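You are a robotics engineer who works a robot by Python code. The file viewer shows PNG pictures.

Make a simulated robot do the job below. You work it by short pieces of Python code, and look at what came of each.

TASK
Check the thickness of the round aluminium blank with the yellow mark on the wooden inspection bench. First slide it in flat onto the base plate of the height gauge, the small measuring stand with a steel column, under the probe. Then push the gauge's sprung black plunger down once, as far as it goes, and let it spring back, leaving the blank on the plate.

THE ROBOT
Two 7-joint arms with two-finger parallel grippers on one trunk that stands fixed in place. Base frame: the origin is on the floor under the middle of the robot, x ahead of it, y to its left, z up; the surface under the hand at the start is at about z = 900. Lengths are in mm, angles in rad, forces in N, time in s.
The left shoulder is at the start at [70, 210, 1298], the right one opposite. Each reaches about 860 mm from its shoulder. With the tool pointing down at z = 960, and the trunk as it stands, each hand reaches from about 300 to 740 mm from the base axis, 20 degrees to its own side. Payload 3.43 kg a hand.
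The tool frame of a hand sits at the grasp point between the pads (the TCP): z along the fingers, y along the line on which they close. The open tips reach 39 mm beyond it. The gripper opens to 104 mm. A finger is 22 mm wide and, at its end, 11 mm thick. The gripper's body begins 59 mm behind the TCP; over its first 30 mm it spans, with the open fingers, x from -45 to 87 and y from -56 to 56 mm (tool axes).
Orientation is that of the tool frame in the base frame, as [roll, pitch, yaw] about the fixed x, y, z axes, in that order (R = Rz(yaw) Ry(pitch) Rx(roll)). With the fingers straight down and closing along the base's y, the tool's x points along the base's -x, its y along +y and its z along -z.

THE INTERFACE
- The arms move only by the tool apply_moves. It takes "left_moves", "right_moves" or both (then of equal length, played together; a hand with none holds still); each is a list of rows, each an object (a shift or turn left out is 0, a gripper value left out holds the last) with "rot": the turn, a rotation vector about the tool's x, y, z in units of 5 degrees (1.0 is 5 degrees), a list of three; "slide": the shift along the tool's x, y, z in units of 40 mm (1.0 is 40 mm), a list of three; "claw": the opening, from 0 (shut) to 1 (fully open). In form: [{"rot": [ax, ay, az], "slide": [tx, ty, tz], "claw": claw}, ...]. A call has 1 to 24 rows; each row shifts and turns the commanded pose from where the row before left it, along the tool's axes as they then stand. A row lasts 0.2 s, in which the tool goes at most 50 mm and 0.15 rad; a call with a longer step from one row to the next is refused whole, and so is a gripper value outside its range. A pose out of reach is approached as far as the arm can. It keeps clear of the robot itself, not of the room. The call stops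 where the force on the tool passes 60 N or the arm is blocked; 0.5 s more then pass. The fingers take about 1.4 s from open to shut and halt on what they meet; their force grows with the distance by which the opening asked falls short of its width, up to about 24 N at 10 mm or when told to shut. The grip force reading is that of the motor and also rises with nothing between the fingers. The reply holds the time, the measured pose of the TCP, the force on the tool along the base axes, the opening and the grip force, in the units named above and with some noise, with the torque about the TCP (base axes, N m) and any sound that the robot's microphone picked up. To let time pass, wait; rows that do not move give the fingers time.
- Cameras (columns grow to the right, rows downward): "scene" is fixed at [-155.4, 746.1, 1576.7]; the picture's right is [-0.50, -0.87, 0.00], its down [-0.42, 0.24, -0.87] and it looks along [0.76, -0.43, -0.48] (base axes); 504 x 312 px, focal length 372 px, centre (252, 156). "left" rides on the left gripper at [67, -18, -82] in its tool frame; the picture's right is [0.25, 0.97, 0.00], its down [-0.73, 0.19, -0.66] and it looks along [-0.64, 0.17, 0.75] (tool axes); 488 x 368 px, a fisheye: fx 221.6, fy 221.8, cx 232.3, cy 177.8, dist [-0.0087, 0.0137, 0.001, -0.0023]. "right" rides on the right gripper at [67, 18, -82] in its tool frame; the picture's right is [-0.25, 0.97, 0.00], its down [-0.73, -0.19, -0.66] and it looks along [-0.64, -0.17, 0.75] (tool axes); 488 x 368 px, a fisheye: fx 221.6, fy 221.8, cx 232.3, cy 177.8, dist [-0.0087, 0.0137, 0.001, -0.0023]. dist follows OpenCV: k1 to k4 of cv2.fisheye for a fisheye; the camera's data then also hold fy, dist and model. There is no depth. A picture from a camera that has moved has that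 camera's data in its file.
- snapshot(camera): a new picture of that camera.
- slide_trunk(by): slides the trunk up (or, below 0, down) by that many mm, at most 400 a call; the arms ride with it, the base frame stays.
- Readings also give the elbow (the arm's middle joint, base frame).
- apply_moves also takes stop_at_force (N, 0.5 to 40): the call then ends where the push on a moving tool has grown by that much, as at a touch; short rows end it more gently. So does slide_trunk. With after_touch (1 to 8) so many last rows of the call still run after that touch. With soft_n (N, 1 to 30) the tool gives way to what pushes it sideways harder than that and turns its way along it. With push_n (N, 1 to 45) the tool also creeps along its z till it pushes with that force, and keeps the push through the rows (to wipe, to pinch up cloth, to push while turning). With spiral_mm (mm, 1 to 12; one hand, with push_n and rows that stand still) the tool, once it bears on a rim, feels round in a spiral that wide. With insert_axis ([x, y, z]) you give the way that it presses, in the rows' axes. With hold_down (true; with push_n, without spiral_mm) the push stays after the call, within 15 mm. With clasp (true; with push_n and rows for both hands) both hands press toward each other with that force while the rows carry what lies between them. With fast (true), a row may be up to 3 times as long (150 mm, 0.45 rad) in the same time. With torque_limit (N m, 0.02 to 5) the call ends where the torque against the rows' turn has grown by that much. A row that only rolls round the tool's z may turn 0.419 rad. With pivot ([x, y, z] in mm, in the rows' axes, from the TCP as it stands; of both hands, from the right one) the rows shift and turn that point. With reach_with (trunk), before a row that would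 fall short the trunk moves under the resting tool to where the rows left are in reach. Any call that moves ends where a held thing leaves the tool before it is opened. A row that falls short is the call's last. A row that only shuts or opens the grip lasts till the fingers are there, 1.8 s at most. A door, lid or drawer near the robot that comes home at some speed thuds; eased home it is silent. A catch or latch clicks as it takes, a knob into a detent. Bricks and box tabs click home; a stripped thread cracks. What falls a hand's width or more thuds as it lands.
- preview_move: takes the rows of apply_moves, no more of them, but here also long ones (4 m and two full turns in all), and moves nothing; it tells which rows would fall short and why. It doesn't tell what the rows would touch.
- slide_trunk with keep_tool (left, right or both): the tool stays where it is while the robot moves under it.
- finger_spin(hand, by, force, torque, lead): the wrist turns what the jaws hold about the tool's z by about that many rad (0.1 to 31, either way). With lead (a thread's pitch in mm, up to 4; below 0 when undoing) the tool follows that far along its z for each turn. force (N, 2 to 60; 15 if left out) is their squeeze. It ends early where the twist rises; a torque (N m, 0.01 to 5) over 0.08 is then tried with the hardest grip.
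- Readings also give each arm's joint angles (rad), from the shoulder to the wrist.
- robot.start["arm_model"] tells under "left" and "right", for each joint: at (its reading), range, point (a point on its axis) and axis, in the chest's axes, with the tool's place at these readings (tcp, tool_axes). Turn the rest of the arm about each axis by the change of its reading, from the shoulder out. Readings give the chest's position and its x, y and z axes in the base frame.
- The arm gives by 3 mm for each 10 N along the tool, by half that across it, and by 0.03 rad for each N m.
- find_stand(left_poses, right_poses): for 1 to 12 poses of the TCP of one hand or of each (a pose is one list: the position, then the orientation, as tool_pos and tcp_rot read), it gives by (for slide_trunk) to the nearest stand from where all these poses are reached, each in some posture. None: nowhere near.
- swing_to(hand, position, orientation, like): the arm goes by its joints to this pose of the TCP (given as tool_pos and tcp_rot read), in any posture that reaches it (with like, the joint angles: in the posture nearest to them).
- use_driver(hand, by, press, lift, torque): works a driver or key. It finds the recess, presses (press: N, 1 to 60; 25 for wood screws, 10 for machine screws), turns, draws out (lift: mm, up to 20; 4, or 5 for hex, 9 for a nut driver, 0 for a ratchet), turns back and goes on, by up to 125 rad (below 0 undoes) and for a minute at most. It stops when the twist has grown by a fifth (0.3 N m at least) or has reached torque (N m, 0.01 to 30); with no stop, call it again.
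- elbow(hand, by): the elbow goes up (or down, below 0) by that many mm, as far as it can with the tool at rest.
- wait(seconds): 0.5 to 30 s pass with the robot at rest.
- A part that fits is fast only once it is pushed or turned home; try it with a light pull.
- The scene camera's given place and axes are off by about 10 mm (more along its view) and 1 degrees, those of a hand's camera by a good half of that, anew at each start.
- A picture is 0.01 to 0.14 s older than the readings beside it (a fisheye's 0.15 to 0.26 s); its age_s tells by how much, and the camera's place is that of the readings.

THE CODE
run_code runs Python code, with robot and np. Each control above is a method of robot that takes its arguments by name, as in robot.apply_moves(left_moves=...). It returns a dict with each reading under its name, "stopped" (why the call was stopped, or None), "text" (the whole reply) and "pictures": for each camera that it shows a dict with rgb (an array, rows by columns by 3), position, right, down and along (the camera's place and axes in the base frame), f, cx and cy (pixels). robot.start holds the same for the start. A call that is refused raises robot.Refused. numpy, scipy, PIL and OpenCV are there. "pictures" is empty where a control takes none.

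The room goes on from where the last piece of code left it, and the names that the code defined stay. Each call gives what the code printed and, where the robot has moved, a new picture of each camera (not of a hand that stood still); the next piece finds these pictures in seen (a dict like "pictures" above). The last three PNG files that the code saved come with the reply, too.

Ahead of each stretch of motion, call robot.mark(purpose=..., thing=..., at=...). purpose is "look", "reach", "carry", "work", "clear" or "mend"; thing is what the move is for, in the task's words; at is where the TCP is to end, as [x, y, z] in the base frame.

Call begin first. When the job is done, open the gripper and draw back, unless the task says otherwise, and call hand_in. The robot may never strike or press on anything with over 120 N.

Request:
begin()

```text
The code runs in /workdir/runs/start0.
time_s: 0.0
left_tool_pos: [341.3, 386.5, 1281.8]
left_tcp_rot: [-3.14, -0.002, 3.142]
left_wrist_force: [-0.5, 0.3, -0.8]
left_wrist_torque: [0.01, -0.01, -0.01]
left_gripper_width: 104.0
left_grip_force: 0.0
left_joint angles: [0.01, 2.409, 0.243, 2.114, -1.216, 0.808, 2.372]
left_elbow: [97.3, 442.7, 1568.1]
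right_tool_pos: [443.0, 45.4, 1306.4]
right_tcp_rot: [3.141, 0.0, 3.141]
right_wrist_force: [-0.5, 0.1, -0.1]
right_wrist_torque: [-0.01, 0.01, -0.03]
right_gripper_width: 104.0
right_grip_force: 0.0
right_joint angles: [2.389, -0.04, -1.778, 1.438, -1.461, 0.838, 3.009]
right_elbow: [315.5, -167.1, 1555.2]
trunk travel left (down, up): [-793.0, 147.0]
chest position: [3.1, 2.7, 1297.8]
chest axes: [[1.0, 0.0, -0.0029], [0.0, 1.0, -0.0019], [0.0029, 0.0019, 1.0]]
at 0 s; pictures: scene, right, left
```

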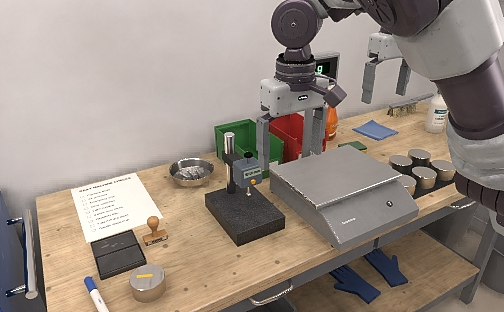

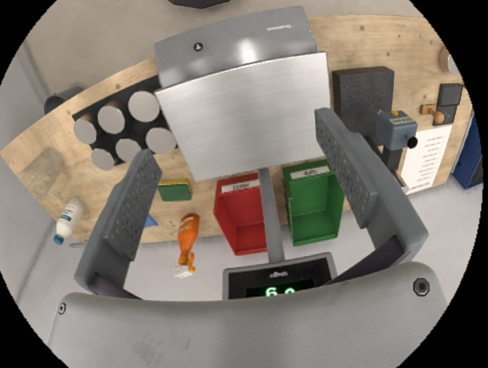

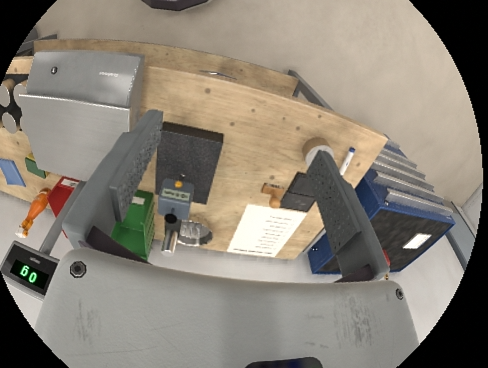

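```python
import numpy as np, cv2
from PIL import Image
st=robot.start
print(st.keys())
for k,p in st['pictures'].items():
    print(k,{a:(b if a!='rgb' else b.shape) for a,b in p.items()})
print(st['arm_model'])
def up(rgb,box,s,name):
    x0,y0,x1,y1=box
    im=cv2.resize(rgb[y0:y1,x0:x1],None,fx=s,fy=s,interpolation=cv2.INTER_CUBIC)
    Image.fromarray(im).save(name)
up(st['pictures']['scene']['rgb'],(60,110,320,312),5,'a.png')
up(st['pictures']['left']['rgb'],(130,100,380,280),5,'b.png')
up(st['pictures']['right']['rgb'],(320,40,488,210),6,'c.png')
```

```text
dict_keys(['stopped', 'text', 'time_s', 'left_tool_pos', 'left_tcp_rot', 'left_wrist_force', 'left_wrist_torque', 'left_gripper_width', 'left_grip_force', 'left_joint angles', 'left_elbow', 'right_tool_pos', 'right_tcp_rot', 'right_wrist_force', 'right_wrist_torque', 'right_gripper_width', 'right_grip_force', 'right_joint angles', 'right_elbow', 'trunk travel left (down, up)', 'chest position', 'chest axes', 'pictures', 'arm_model'])
scene {'position': array([-155.4,  746.1, 1576.7]), 'right': array([-0.4962, -0.8682,  0.    ]), 'down': array([-0.4209,  0.2406, -0.8746]), 'along': array([ 0.7593, -0.434 , -0.4849]), 'f': 371.7, 'cx': 252.0, 'cy': 156.0, 'age_s': 0.09, 'rgb': (312, 504, 3)}
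right {'position': array([ 376.9,   60.5, 1389.6]), 'right': array([ 2.529e-01,  9.675e-01, -9.000e-04]), 'down': array([ 0.7308, -0.1904,  0.6555]), 'along': array([ 0.634 , -0.1664, -0.7551]), 'f': 221.6, 'cx': 232.3, 'cy': 177.8, 'fy': 221.8, 'dist': array([-0.0087,  0.0137,  0.001 , -0.0023]), 'model': 'fisheye', 'age_s': 0.197, 'rgb': (368, 488, 3)}
left {'position': array([ 275.6,  368.3, 1364.6]), 'right': array([-0.2539,  0.9672, -0.0012]), 'down': array([0.7302, 0.1925, 0.6556]), 'along': array([ 0.6343,  0.1656, -0.7552]), 'f': 221.6, 'cx': 232.3, 'cy': 177.8, 'fy': 221.8, 'dist': array([-0.0087,  0.0137,  0.001 , -0.0023]), 'model': 'fisheye', 'age_s': 0.214, 'rgb': (368, 488, 3)}
{'left': {'at': [0.00977, 2.40855, 0.24243, 2.11429, -1.21649, 0.80756, 2.3719], 'range': [[-1.15192, 2.96706], [-0.40143, 2.56563], [-2.56563, 2.56563], [0.03491, 2.51327], [-1.46608, 1.46608], [-2.00713, 2.00713], [-3.00197, 3.00197]], 'point': [[66.2, 136.4, 0.7], [66.2, 207.1, 0.8], [65.2, 278.2, 80.1], [92.2, 438.8, 270.4], [293.2, 342.1, 239.5], [332.8, 380.4, 187.4], [333.1, 380.5, 132.4]], 'axis': [[0.0, -1.0, -0.0019], [0.9999, 0.0, 0.0127], [0.0094, -0.6677, -0.7444], [0.2483, 0.7227, -0.6451], [-0.4929, -0.479, -0.7264], [-0.696, 0.7181, -0.0013], [-0.0048, -0.0028, 1.0]], 'slides': [False, False, False, False, False, False, False], 'tcp': [333.7, 380.9, -12.1], 'tool_axes': [[-1.0, 0.0, -0.0048], [0.0, 1.0, 0.0028], [0.0048, 0.0028, -1.0]]}, 'right': {'at': [2.38901, -0.03944, -1.77779, 1.43867, -1.46049, 0.83846, 3.0093], 'range': [[-1.15192, 2.96706], [-0.40143, 2.56563], [-2.56563, 2.56563], [0.03491, 2.51327], [-1.46608, 1.46608], [-2.00713, 2.00713], [-3.00197, 3.00197]], 'point': [[66.2, -141.3, 0.2], [66.2, -212.0, 0.0], [138.8, -207.9, 78.0], [311.8, -168.8, 254.7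], [379.2, 45.9, 262.0], [435.3, 38.7, 211.7], [435.6, 38.9, 156.7]], 'axis': [[0.0, -1.0, -0.0019], [0.7319, 0.0013, -0.6814], [0.6809, 0.0381, 0.7314], [-0.7218, 0.2041, 0.6613], [0.6586, -0.0911, 0.7469], [0.132, 0.9912, 0.0045], [0.0055, 0.0038, -1.0]], 'slides': [False, False, False, False, False, False, False], 'tcp': [436.4, 39.5, 12.2], 'tool_axes': [[-1.0, 0.0001, -0.0055], [0.0001, 1.0, 0.0038], [0.0055, 0.0038, -1.0]]}}
at 0 s; pictures: a.png, b.png, c.png
```

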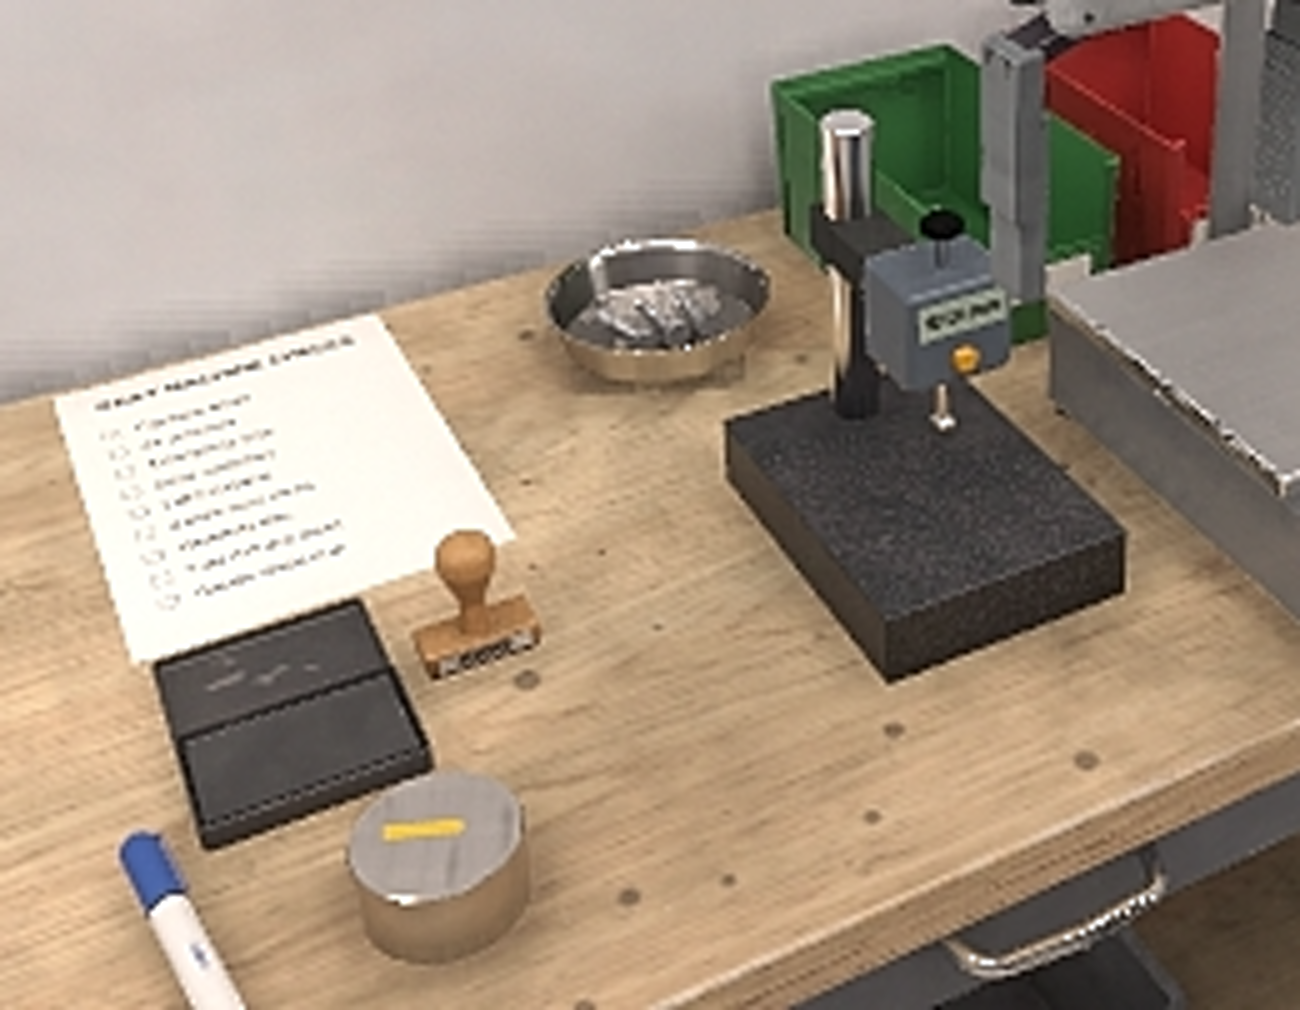

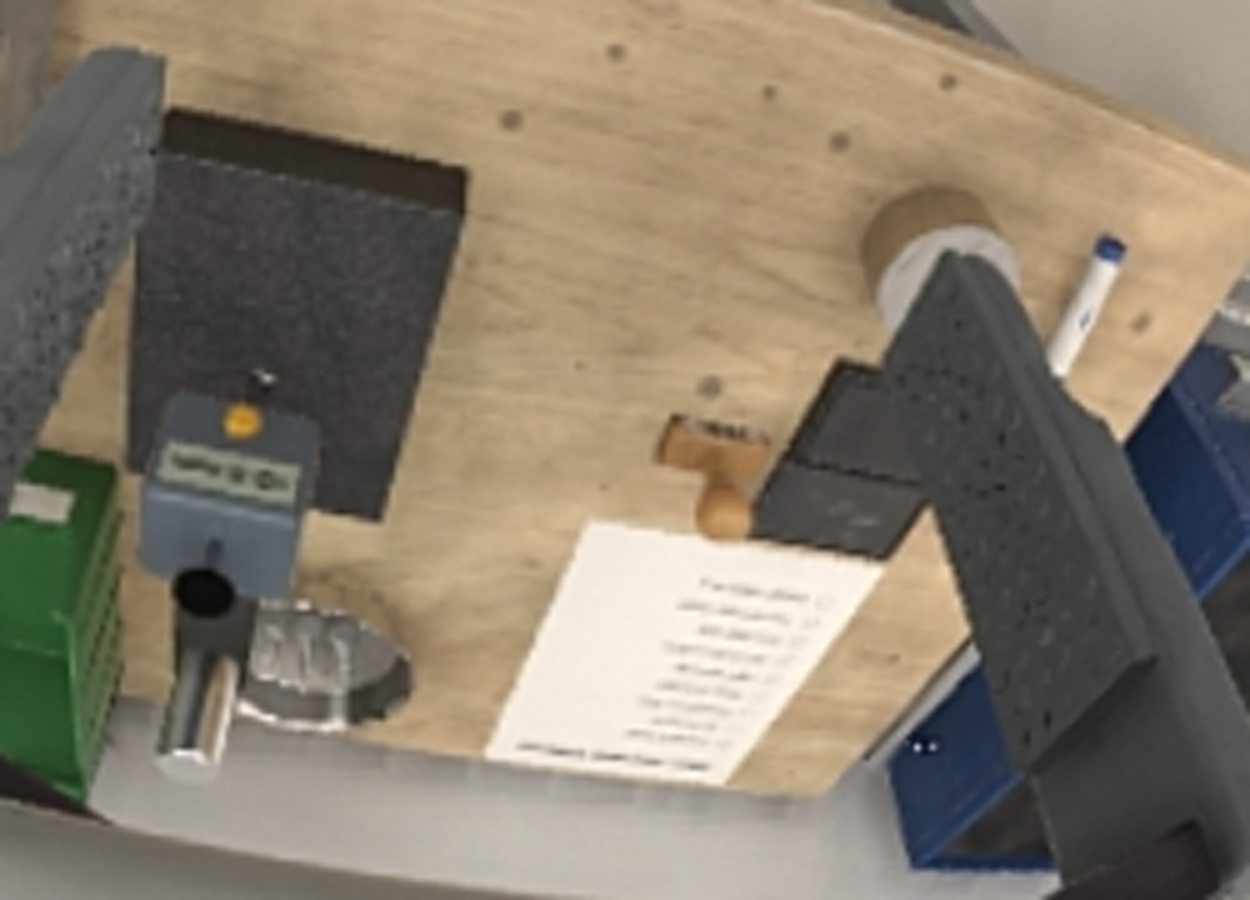

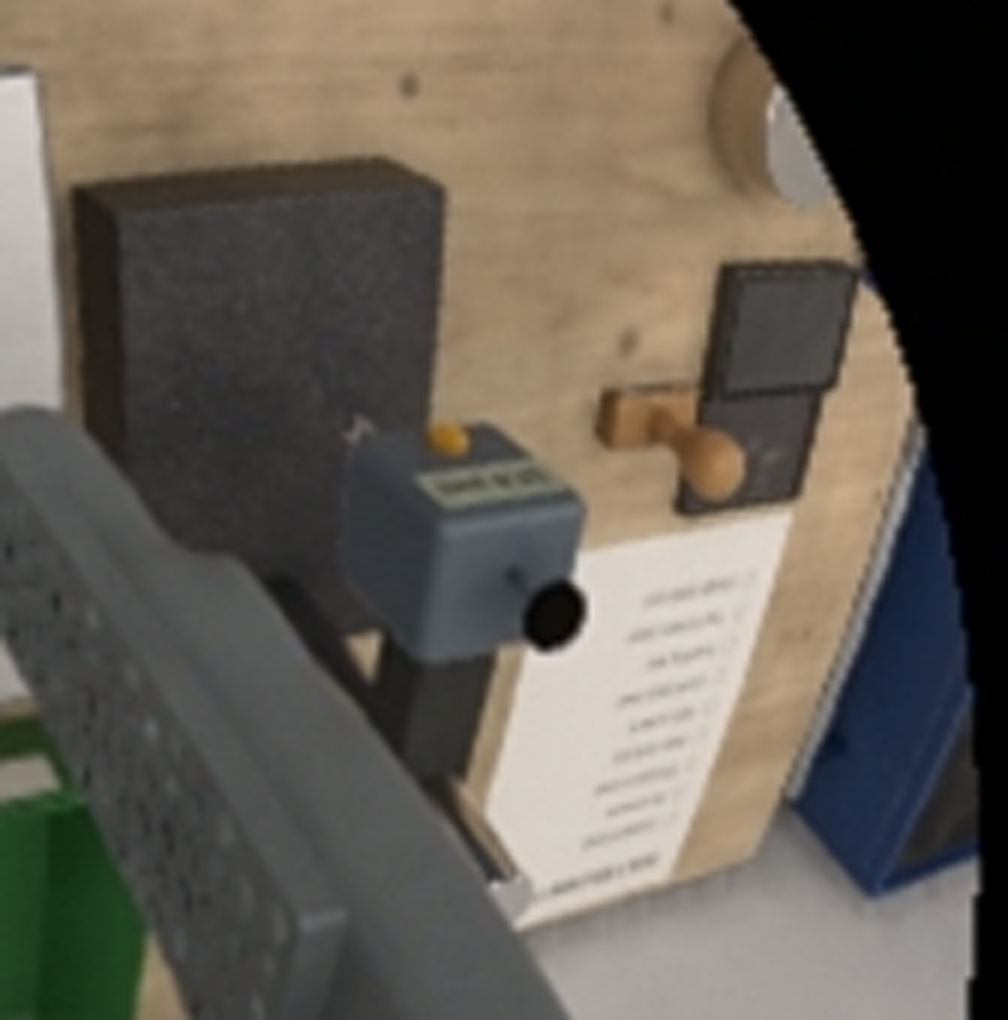

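```python
from scipy.spatial.transform import Rotation as Ro
from scipy.optimize import least_squares
def ray(p,u,v):
    if p.get('model')=='fisheye':
        K=np.array([[p['f'],0,p['cx']],[0,p['fy'],p['cy']],[0,0,1]])
        x=(u-p['cx'])/p['f']; y=(v-p['cy'])/p['fy']
        td=np.hypot(x,y); k=p['dist']; t=td
        for _ in range(20):
            t=t-(t*(1+k[0]*t**2+k[1]*t**4+k[2]*t**6+k[3]*t**8)-td)/(1+3*k[0]*t**2+5*k[1]*t**4+7*k[2]*t**6+9*k[3]*t**8)
        d=np.array([x/td*np.sin(t),y/td*np.sin(t),np.cos(t)])
    else:
        d=np.array([(u-p['cx'])/p['f'],(v-p['cy'])/p['f'],1]); d/=np.linalg.norm(d)
    M=np.array([p['right'],p['down'],p['along']]).T
    return np.array(p['position'],float),M@d
def proj(p,X):
    X=np.atleast_2d(X)
    M=np.array([p['right'],p['down'],p['along']])
    c=(X-p['position'])@M.T
    if p.get('model')=='fisheye':
        r=np.hypot(c[:,0],c[:,1]); t=np.arctan2(r,c[:,2]); k=p['dist']
        td=t*(1+k[0]*t**2+k[1]*t**4+k[2]*t**6+k[3]*t**8)
        return np.c_[p['cx']+p['f']*td*c[:,0]/r,p['cy']+p['fy']*td*c[:,1]/r]
    return np.c_[p['cx']+p['f']*c[:,0]/c[:,2],p['cy']+p['f']*c[:,1]/c[:,2]]
def tri(obs):
    A=np.zeros((3,3));b=np.zeros(3);rs=[]
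    for p,u,v in obs:
        o,d=ray(p,u,v);P=np.eye(3)-np.outer(d,d);A+=P;b+=P@o;rs.append((o,P))
    X=np.linalg.solve(A,b)
    return X.round(1),[round(float(np.linalg.norm(P@(X-o))),1) for o,P in rs]
def onz(p,u,v,z):
    o,d=ray(p,u,v);return o+d*(z-o[2])/d[2]
S,L0,R0=[st['pictures'][k] for k in('scene','left','right')]
def avg(cam,n=12):
    ps=[robot.snapshot(camera=cam)['pictures'][cam] for _ in range(n)]
    p=dict(ps[-1]); p['rgb']=np.mean([q['rgb'].astype(float) for q in ps],0).round().astype(np.uint8)
    for k in ('position','right','down','along'): p[k]=np.mean([q[k] for q in ps],0)
    return p
S=avg('scene');L0=avg('left');R0=avg('right')
a=lambda x,y:(S,60+(x+.5)/5-.5,110+(y+.5)/5-.5)
b=lambda x,y:(L0,130+(x+.5)/5-.5,100+(y+.5)/5-.5)
c=lambda x,y:(R0,320+(x+.5)/6-.5,40+(y+.5)/6-.5)
pts={'plate FL top':[a(886,619),b(463,213),c(443,187)],
'plate FL bot':[a(890,683),b(468,169),c(385,157)],
'plate FR top':[a(1124,531),c(118,213)],
'plate FR bot':[a(1123,590),b(168,108),c(74,187)],
'plate BL top':[a(725,421),b(382,521)],
'plunger':[a(942,222),b(204,592),c(555,615)],
'yellow btn':[a(965,358),b(242,421),c(448,438)],
'probe':[a(944,425),b(264,378),c(355,430)],
'col top':[a(847,122),b(186,765)],
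'stamp knob':[a(465,560),b(724,512),c(712,465)],
'knot1':[a(527,680),b(710,386),c(628,343)],
'knot2':[a(894,730),b(511,120),c(408,86)],
'knot3':[a(872,817),b(615,52)],
'knot4':[a(629,897),b(840,142),c(667,12)],
'paper':[a(514,540),b(591,522)],
'paper2':[a(378,316),b(484,759)],
'paper3':[a(54,397),b(727,785),c(662,885)],
}
for k,o in pts.items(): print(k,*tri(o))
up(S['rgb'],(190,120,300,255),8,'a.png')
up(S['rgb'],(110,245,190,312),12,'b.png')
up(L0['rgb'],(140,110,240,265),7,'c.png')
```

```text
plate FL top [530.1 410.4 931.9] [12.6, 9.3, 3.6]
plate FL bot [529.9 410.6 888.5] [14.0, 10.9, 3.5]
plate FR top [526.3 258.6 928.1] [7.7, 7.7]
plate FR bot [531.8 259.6 886.4] [13.7, 10.4, 3.6]
plate BL top [736.1 410.4 934.4] [11.5, 11.5]
plunger [ 600.3  334.1 1115.4] [10.9, 6.5, 4.8]
yellow btn [ 577.3  334.8 1044.6] [12.3, 7.9, 4.4]
probe [603.2 335.3 986.2] [13.8, 9.7, 4.1]
col top [ 692.4  337.5 1135.3] [8.1, 8.1]
stamp knob [665.7 590.2 951.7] [13.6, 9.2, 4.7]
knot1 [629.7 576.3 889.2] [13.9, 10.3, 4.2]
knot2 [499.5 424.4 886.4] [13.9, 11.0, 3.4]
knot3 [456.7 459.9 877. ] [12.2, 12.2]
knot4 [463.5 582.9 888.6] [13.8, 12.0, 3.6]
paper [755.6 543.2 884.1] [13.5, 13.5]
paper2 [1044.9  546.4  891.6] [14.9, 14.9]
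paper3 [1053.6  762.7  890.7] [16.8, 11.0, 6.3]
at 0 s; pictures: a.png, b.png, c.png
```

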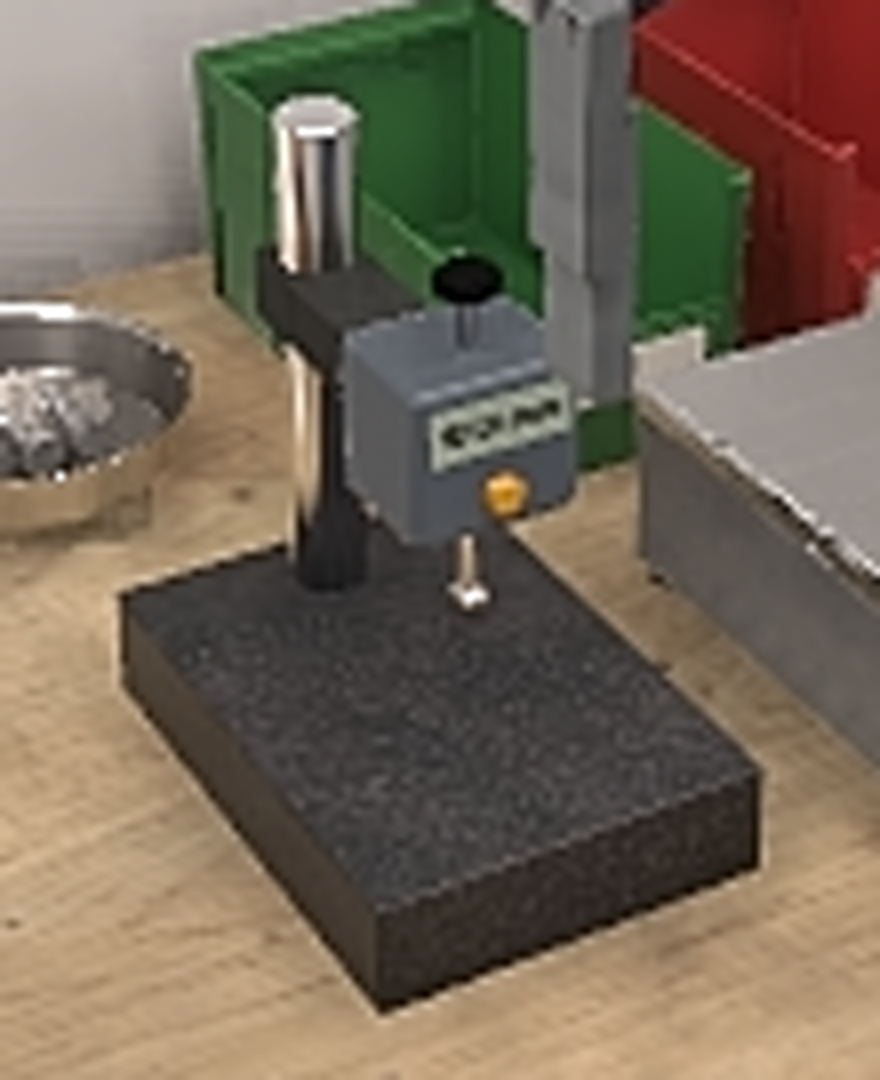

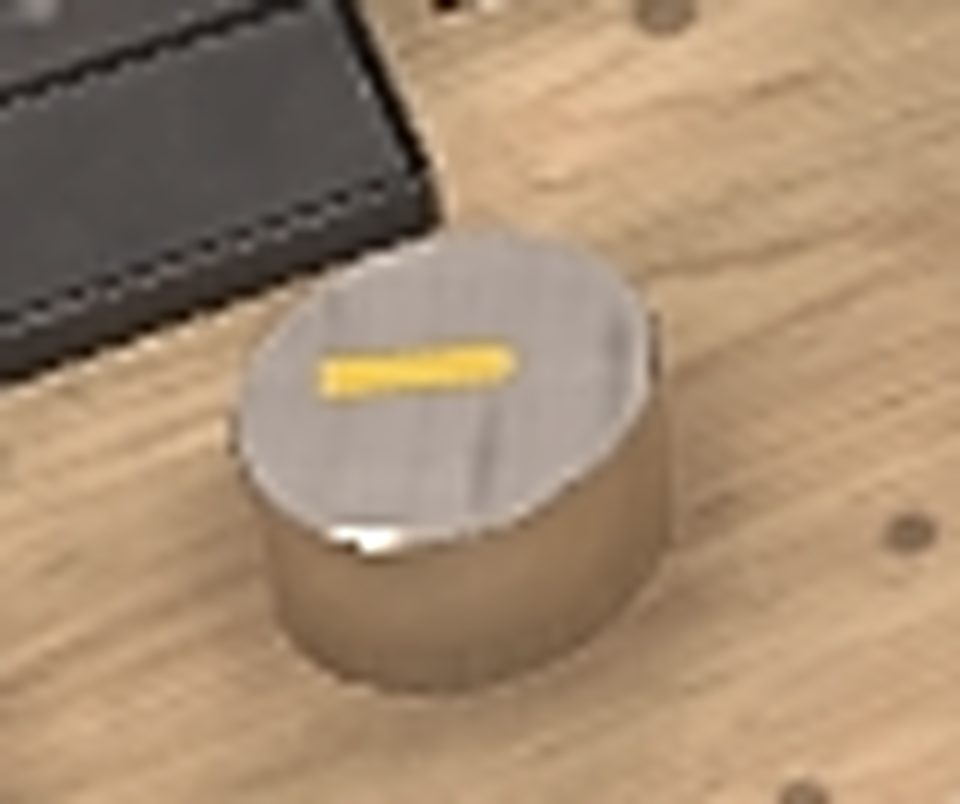

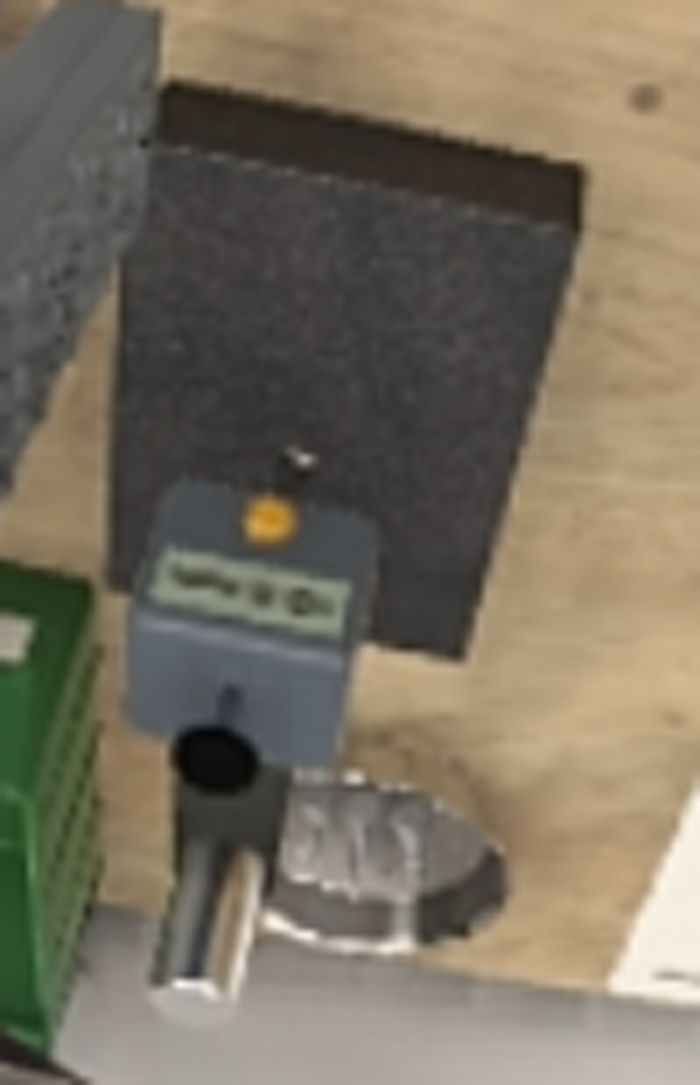

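```python
def pose(r,h='left'):
    return np.array(r[h+'_tool_pos'],float),Ro.from_euler('xyz',r[h+'_tcp_rot']).as_matrix()
def draw(p,box,s,name,P=(),lines=(),rot=False):
    x0,y0,x1,y1=box
    im=cv2.resize(p['rgb'][y0:y1,x0:x1],None,fx=s,fy=s,interpolation=cv2.INTER_CUBIC)
    f=lambda X:((proj(p,np.array(X))-[x0,y0]+.5)*s-.5)
    if len(P):
        for q in f(P): cv2.circle(im,tuple(int(round(t)) for t in q),3,(255,0,0),-1)
    for l in lines:
        cv2.polylines(im,[np.round(f(l)).astype(np.int32)],False,(0,255,0),1,cv2.LINE_AA)
    Image.fromarray(im).save(name)
tips=np.array([[x,y,39] for x in(-11,11) for y in(-63,-52,52,63)],float)
tl,Rl=pose(st,'left');tr,Rr=pose(st,'right')
draw(S,(240,20,430,190),6,'a.png',np.r_[tips@Rl.T+tl,tips@Rr.T+tr])
draw(L0,(40,80,420,320),3,'b.png',tips@Rl.T+tl)
draw(R0,(60,80,440,320),3,'c.png',tips@Rr.T+tr)
```

```text
at 0 s; pictures: a.png, b.png, c.png
```

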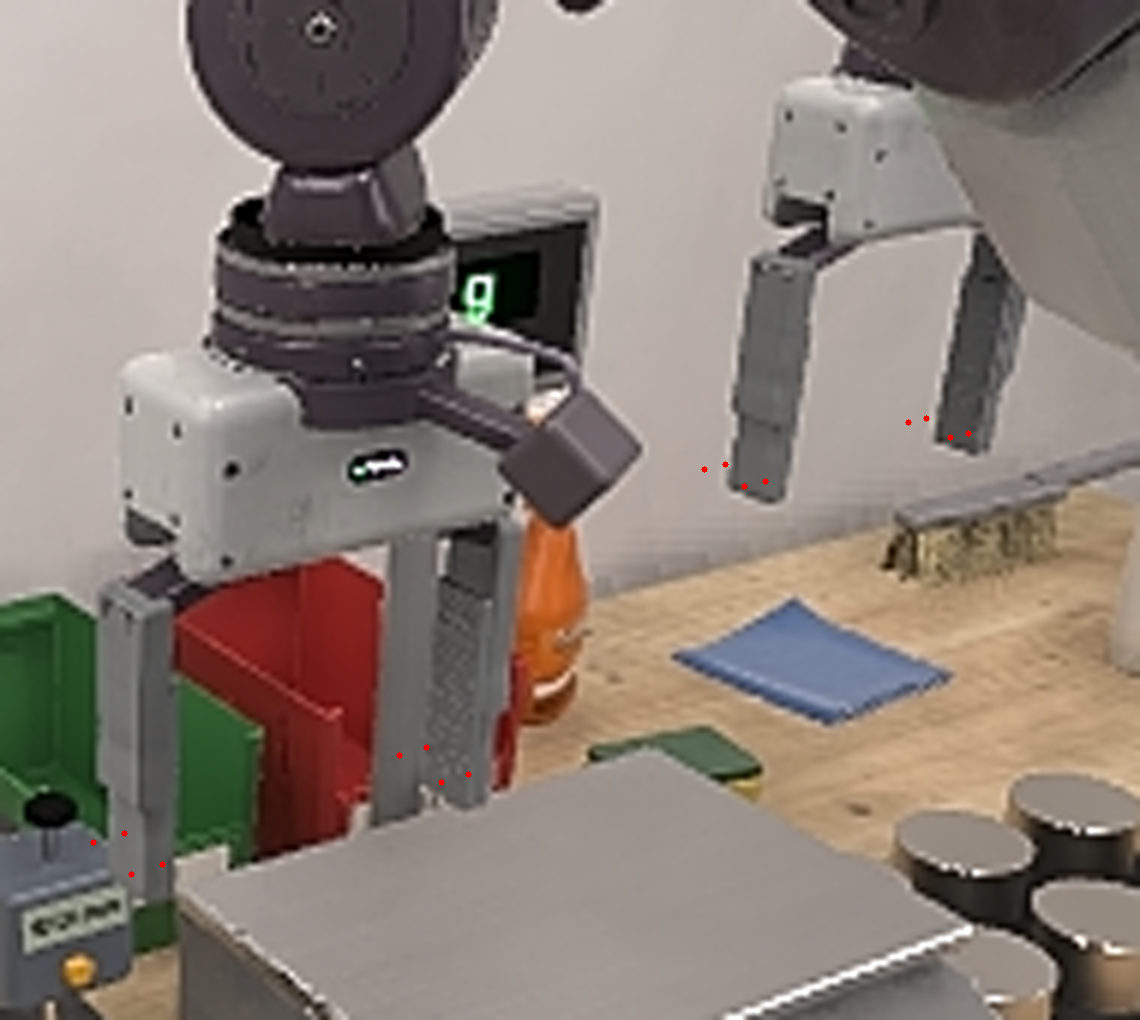

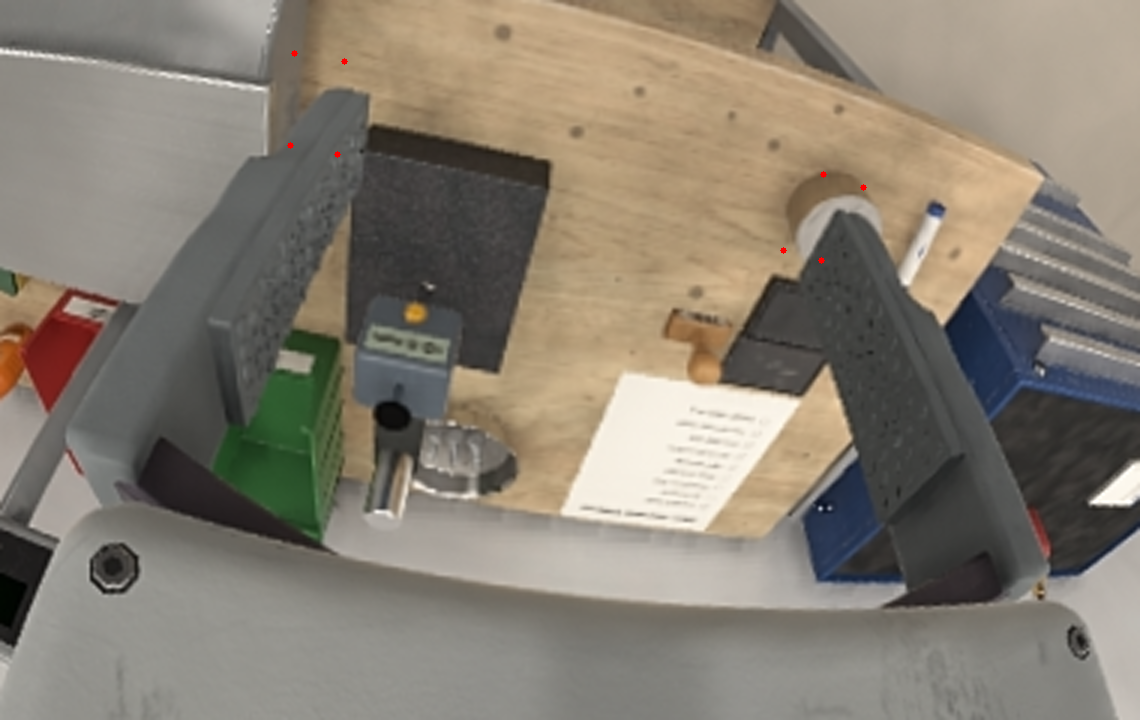

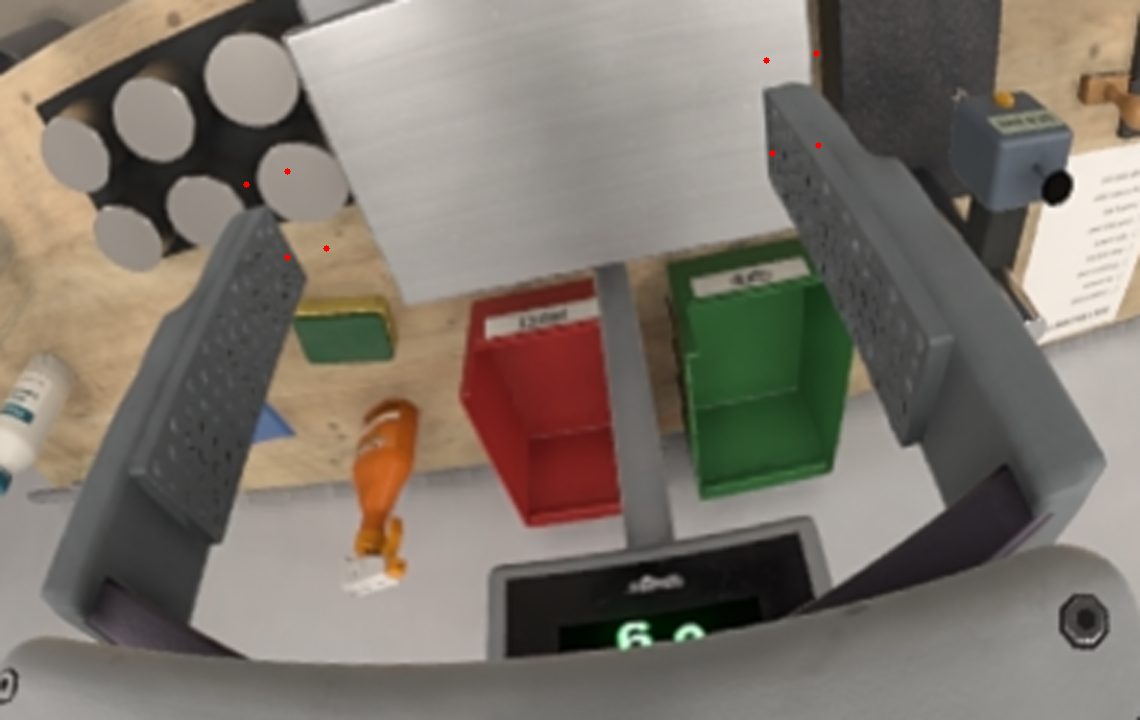

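```python
S['cam']='scene';L0['cam']='left';R0['cam']='right'
def corr(p,x):
    M=np.array([p['right'],p['down'],p['along']]).T
    q=dict(p); q['position']=np.array(p['position'])+M@x[:3]
    M2=M@Ro.from_rotvec(x[3:6]).as_matrix()
    q['right'],q['down'],q['along']=M2.T
    return q
def mk(p,box,s): return lambda x,y:(p,box[0]+(x+.5)/s-.5,box[1]+(y+.5)/s-.5)
sa=mk(S,(240,20),6); lb=mk(L0,(40,80),3); rc=mk(R0,(60,80),3)
TL=lambda v:Rl@np.array(v,float)+tl
TR=lambda v:Rr@np.array(v,float)+tr
known=[(TL([11,63,39]),sa(143,908),1.2),(TL([11,52,39]),sa(173,900),1.2),(TL([11,-63,39]),sa(488,803),1.5),
(TR([11,63,39]),sa(768,503),1),(TR([-11,63,39]),sa(727,487),1),(TR([11,-52,39]),sa(974,454),1),(TR([-11,-52,39]),sa(935,440),1),
(TL([11,-52,39]),lb(368,96),4),(TL([11,52,39]),lb(838,211),4),(TL([-11,52,39]),lb(799,280),4),
(TR([11,52,39]),rc(765,91),4),(TR([11,-52,39]),rc(267,207),4),(TR([-11,-52,39]),rc(305,277),4)]
bench=['plate FL bot','plate FR bot','knot1','knot2','knot3','knot4','paper','paper2','paper3']
plate=['plate FL top','plate FR top','plate BL top']
ci={'scene':0,'left':1,'right':2}
def BA(pts,known,verbose=True):
    names=list(pts); X0=np.array([tri(pts[n])[0] for n in names])
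    def res(x):
        C=x[:18].reshape(3,6);X=x[18:].reshape(-1,3);r=[]
        r+=list(C[0]/[8,8,14,.012,.012,.012])+list(C[1]/[5,5,7,.007,.007,.007])+list(C[2]/[5,5,7,.007,.007,.007])
        cache={}
        def cp(p):
            if id(p) not in cache: cache[id(p)]=corr(p,C[ci[p['cam']]])
            return cache[id(p)]
        for n,Xi in zip(names,X):
            for p,u,v in pts[n]: r+=list((proj(cp(p),Xi)[0]-[u,v])/.4)
        for Xk,(p,u,v),s in known: r+=list((proj(cp(p),Xk)[0]-[u,v])/s)
        for g in (bench,plate):
            z=np.array([X[names.index(n),2] for n in g]); r+=list((z-z.mean())/.5)
        return np.array(r)
    s=least_squares(res,np.r_[np.zeros(18),X0.ravel()],loss='soft_l1',x_scale='jac')
    C=s.x[:18].reshape(3,6);X=s.x[18:].reshape(-1,3)
    sd=np.sqrt(np.diag(np.linalg.inv(s.jac.T@s.jac)))[18:].reshape(-1,3)
    if verbose:
        print(C.round(4),s.cost)
        for n,Xi,e in zip(names,X,sd): print(n,Xi.round(1),e.round(1),[round(float(np.linalg.norm(proj(corr(p,C[ci[p['cam']]]),Xi)[0]-[u,v])),1) for p,u,v in pts[n]])
        print([ (proj(corr(p,C[ci[p['cam']]]),Xk)[0]-[u,v]).round(1).tolist() for Xk,(p,u,v),_ in known])
    return C,dict(zip(names,X))
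np.set_printoptions(suppress=True,linewidth=150)
C,X=BA(pts,known)
Sc=corr(S,C[0]);Lc=corr(L0,C[1]);Rc=corr(R0,C[2])
zb=np.mean([X[n][2] for n in bench])
sb=mk(S,(110,245),12)
top=[(238,420),(262,340),(330,285),(480,231),(580,250),(648,320),(655,380),(600,470),(500,530),(400,548),(290,515)]
bot=[(285,625),(350,678),(440,695),(540,675),(630,610),(668,540)]
def res(x):
    r=[]
    for L_,z in((top,zb+x[3]),(bot,zb)):
        for q in L_:
            _,u,v=sb(*q); r.append(np.linalg.norm(onz(Sc,u,v,z)[:2]-x[:2])-x[2])
    return r
s=least_squares(res,[490,640,35,40]);print('blank',s.x,np.round(s.fun,1),'zb',zb)
for n,q in {'pen cap':a(140,840),'pen mid':a(220,1000),'pad FL':a(205,850),'pad FR':a(433,768),'edge1':a(660,1005),'edge2':a(1290,725)}.items(): print(n,onz(Sc,q[1],q[2],zb+(8 if 'pen' in n else 0)).round())
print('pen end',onz(Lc,*b(1110,240)[1:],zb+8))
def circ(c,r,z): t=np.linspace(0,2*np.pi,60); return np.c_[c[0]+r*np.cos(t),c[1]+r*np.sin(t),z+0*t]
B=s.x
draw(Lc,(270,110,380,220),8,'a.png',lines=[circ(B,B[2],zb),circ(B,B[2],zb+B[3])])
```

```text
[[ 0.568  -2.6962 19.6987  0.0102 -0.0045  0.0071]
 [-3.9256 -4.1388 -6.2188  0.0067 -0.0008 -0.003 ]
 [ 3.2972 -6.4866  4.0302 -0.0014  0.0004  0.0029]] 14.795861832433253
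plate FL top [527.1 405.9 941.9] [3.3 2.4 3.7] [0.4, 0.4, 0.0]
plate FL bot [527.1 406.2 899.3] [3.5 2.4 4.2] [0.2, 0.1, 0.1]
plate FR top [526.7 259.3 941.8] [3.1 1.9 3.7] [0.3, 0.2]
plate FR bot [527.9 258.6 899.3] [3.3 2.  4.2] [0.2, 0.2, 0.3]
plate BL top [735.2 406.5 941.9] [5.5 3.  3.8] [0.2, 0.2]
plunger [ 597.6  331.4 1119.3] [3.  1.8 2.4] [0.4, 0.1, 0.1]
yellow btn [ 574.1  331.8 1051. ] [3.  1.9 2.7] [0.1, 0.2, 0.1]
probe [599.3 332.5 994.3] [3.5 2.1 3.3] [0.3, 0.4, 0.1]
col top [ 708.2  330.2 1132. ] [5.8 2.3 3.2] [0.1, 0.1]
stamp knob [661.5 583.4 959.5] [4.7 3.9 3.8] [0.1, 0.2, 0.1]
knot1 [625.4 569.1 899.2] [4.5 3.8 4.2] [0.2, 0.2, 0.1]
knot2 [496.5 419.4 899.1] [3.3 2.5 4.2] [0.2, 0.1, 0.3]
knot3 [449.8 456.2 899.1] [3.  2.6 4.2] [0.2, 0.1]
knot4 [462.  575.  899.2] [3.3 3.5 4.2] [0.1, 0.3, 0.2]
paper [747.2 537.5 899.1] [6.  4.  4.2] [0.5, 0.3]
paper2 [1043.9  541.2  899.2] [10.1  5.   4.2] [0.5, 0.4]
paper3 [1045.   753.   899.2] [10.1  6.9  4.3] [0.2, 1.0, 0.3]
[[-0.3, -0.1], [0.1, -0.5], [-0.1, -0.3], [-0.3, 0.0], [-0.4, -0.2], [0.1, -0.4], [-0.6, -0.6], [1.2, -1.4], [-2.5, -2.9], [-2.7, -2.1], [-1.7, -3.0], [-0.8, -3.0], [0.7, -0.9]]
blank [504.22434188 646.06666514  38.31957535  38.49956542] [-0.5  1.3 -0.   0.8 -0.5 -0.9  0.2  0.7  0.8  0.4 -0.9 -0.6 -0.8  0.1  1.   0.1 -1.2] zb 899.2006694161869
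pen cap [602. 763. 907.]
pen mid [490. 748. 907.]
pad FL [589. 738. 899.]
pad FR [587. 630. 899.]
edge1 [400. 584. 899.]
edge2 [398. 244. 899.]
pen end [463.74595566 744.73297811 907.20066942]
at 0 s; pictures: a.png
```

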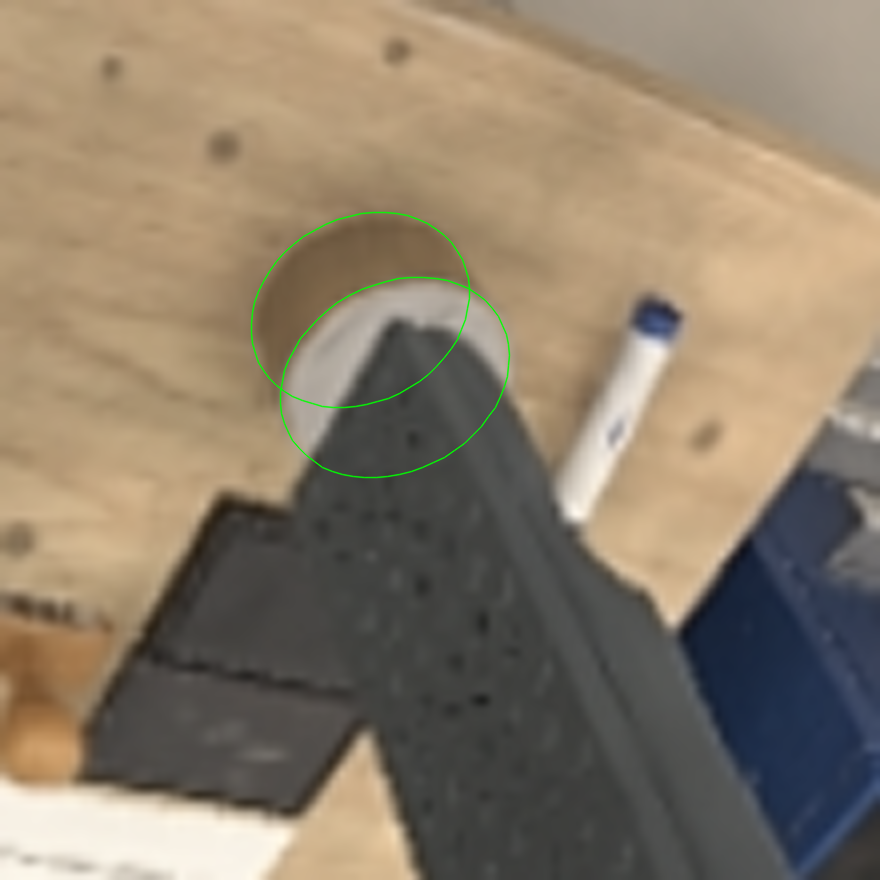

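```python
def onplane(p,u,v,P0,n):
    o,d=ray(p,u,v);return o+d*np.dot(P0-o,n)/np.dot(d,n)
for nm,q in {'l1':lb(160,438),'l2':lb(333,550),'r1':lb(985,553),'r2':lb(885,606)}.items():
    print(nm,[(Rl.T@(onplane(Lc,q[1],q[2],TL([xx,0,0]),Rl[:,0])-tl)).round(1) for xx in(-6,0,6)])
sg=mk(S,(190,120),8)
for nm,q in {'head FLtop':sg(412,405),'head FLbot':sg(415,542),'head FRtop':sg(572,358),'head FRbot':sg(575,497)}.items():
    print(nm,onplane(Sc,q[1],q[2],np.array([577,0,0]),np.array([1,0,0])).round(1))
for nm,q in {'probe tip':sg(470,606),'plunger top':sg(467,274),'stem base':sg(467,347)}.items():
    print(nm,onplane(Sc,q[1],q[2],np.array([598.5,0,0]),np.array([1,0,0])).round(1))
def Rt(tilt,yaw=0):
    return Ro.from_euler('z',yaw,degrees=True).as_matrix()@Ro.from_euler('y',-tilt,degrees=True).as_matrix()@np.diag([-1.,1,-1])
def rows_from(poses,claws=None):
    out=[]
    for i in range(1,len(poses)):
        (p0,Ra),(p1,Rb)=poses[i-1],poses[i]
        r={'slide':(Ra.T@(p1-p0)/40).tolist(),'rot':(Ro.from_matrix(Ra.T@Rb).as_rotvec()/np.radians(5)).tolist()}
        if claws is not None: r['claw']=float(claws[i-1])
        out.append(r)
    return out
def ease(n):
    w=np.minimum(np.minimum(np.arange(n)+.7,n-np.arange(n)-.3),3.); return np.r_[0,np.cumsum(w)/w.sum()]
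def line(p0,Ra,p1,Rb,n,eased=True):
    rv=Ro.from_matrix(Ra.T@Rb).as_rotvec()
    return [(p0+(np.array(p1)-p0)*t,Ra@Ro.from_rotvec(rv*t).as_matrix()) for t in (ease(n) if eased else np.linspace(0,1,n+1))]
for yaw in(0,15):
    Rg=Rt(52,yaw); g=np.array([504,646,916.])+Ro.from_euler('z',yaw,degrees=True).apply([9,0,0])-Rg[:,2]*52
    R2=Rt(52); e=np.array([608,332,960.])-R2[:,2]*52
    ps=[(tl,Rl),(g-Rg[:,2]*90,Rg),(g,Rg),(g+[0,0,70],Rg),(e-[110,0,-10],R2),(e,R2),(e-[100,0,-30],R2),(np.array([500,332,1200.]),Rt(20)),(np.array([598,332,1190.]),Rt(0)),(np.array([598,332,1150.]),Rt(0))]
    print(g,e,robot.preview_move(left_moves=rows_from(ps))['text'])
```

```text
l1 [array([ -6. , -62.8, -39. ]), array([ -0. , -59.8, -42.5]), array([  6. , -56.8, -46. ])]
l2 [array([ -6. , -34.9, -49. ]), array([ -0. , -34. , -51.7]), array([  6. , -33.2, -54.5])]
r1 [array([ -6. ,  73. , -40.2]), array([ -0. ,  65.6, -43.6]), array([  6. ,  58.1, -47. ])]
r2 [array([ -6. ,  45.4, -49.8]), array([  0. ,  40. , -52.5]), array([  6. ,  34.7, -55.2])]
head FLtop [ 577.   363.6 1092.3]
head FLbot [ 577.   363.9 1040.9]
head FRtop [ 577.   304.9 1092.3]
head FRbot [ 577.   303.5 1038.7]
probe tip [598.5 332.2 992.2]
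plunger top [ 598.5  331.4 1120.4]
stem base [ 598.5  331.8 1093.6]
[472.02344081 646.         948.01439672] [567.02344081 332.         992.01439672] every row is in reach
[473.11301564 637.72385749 948.01439672] [567.02344081 332.         992.01439672] every row is in reach
at 0 s; pictures: scene
```

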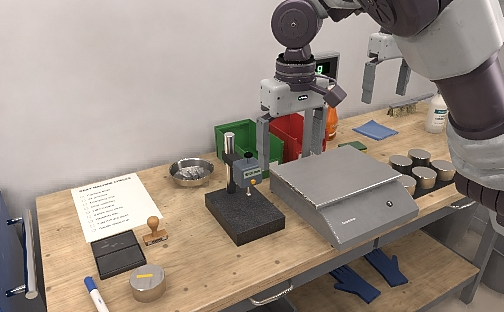

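```python
TILT=50
Rg=Rt(TILT)
g=np.array([504+9,646,917.])-Rg[:,2]*57
pre=g-Rg[:,2]*70
robot.mark(purpose='reach',thing='round aluminium blank with the yellow mark',at=g.round().tolist())
ps=line(tl,Rl,pre,Rg,14)
rows=rows_from(ps,[0.89]*14)
print(robot.preview_move(left_moves=rows)['text'])
r=robot.apply_moves(left_moves=rows);print(pre,r['text'])
cmd=ps[-1]
r1=r;t1,R1=pose(r)
L1=avg('left');L1['cam']='left';S1=avg('scene');S1['cam']='scene'
Lc1=corr(L1,C[1])
draw(Lc1,(0,0,488,368),3,'a.png',lines=[circ(B,B[2],zb),circ(B,B[2],zb+B[3])],P=list(X.values()))
draw(corr(S1,C[0]),(60,130,300,312),5,'b.png',P=[t1])
```

```text
every row is in reach
[415.71235572 646.         998.63402643] time_s: 4.0
left_tool_pos: [414.2, 645.3, 1002.6]
left_tcp_rot: [3.136, 0.875, 3.133]
left_wrist_force: [-0.7, 1.1, -0.3]
left_wrist_torque: [0.0, -0.02, 0.0]
left_gripper_width: 92.7
left_grip_force: 0.1
left_joint angles: [0.735, 1.768, -1.501, 1.604, 0.073, 0.162, 1.588]
left_elbow: [45.0, 562.1, 1329.0]
right_tool_pos: [443.0, 45.3, 1306.6]
right_tcp_rot: [-3.14, -0.001, 3.141]
right_wrist_force: [0.6, -1.0, 0.5]
right_wrist_torque: [0.04, 0.01, 0.0]
right_gripper_width: 104.0
right_grip_force: 0.0
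right_joint angles: [2.389, -0.037, -1.778, 1.44, -1.461, 0.84, 3.005]
right_elbow: [315.8, -165.3, 1550.0]
left joints allow a turn about the tool's z of: [4.712, -1.396]
trunk travel left (down, up): [-793.0, 147.0]
chest position: [3.6, 3.6, 1297.4]
chest axes: [[1.0, 0.0, -0.0026], [0.0, 1.0, -0.0029], [0.0026, 0.0029, 1.0]]
at 4 s; pictures: scene, left, a.png, b.png
```

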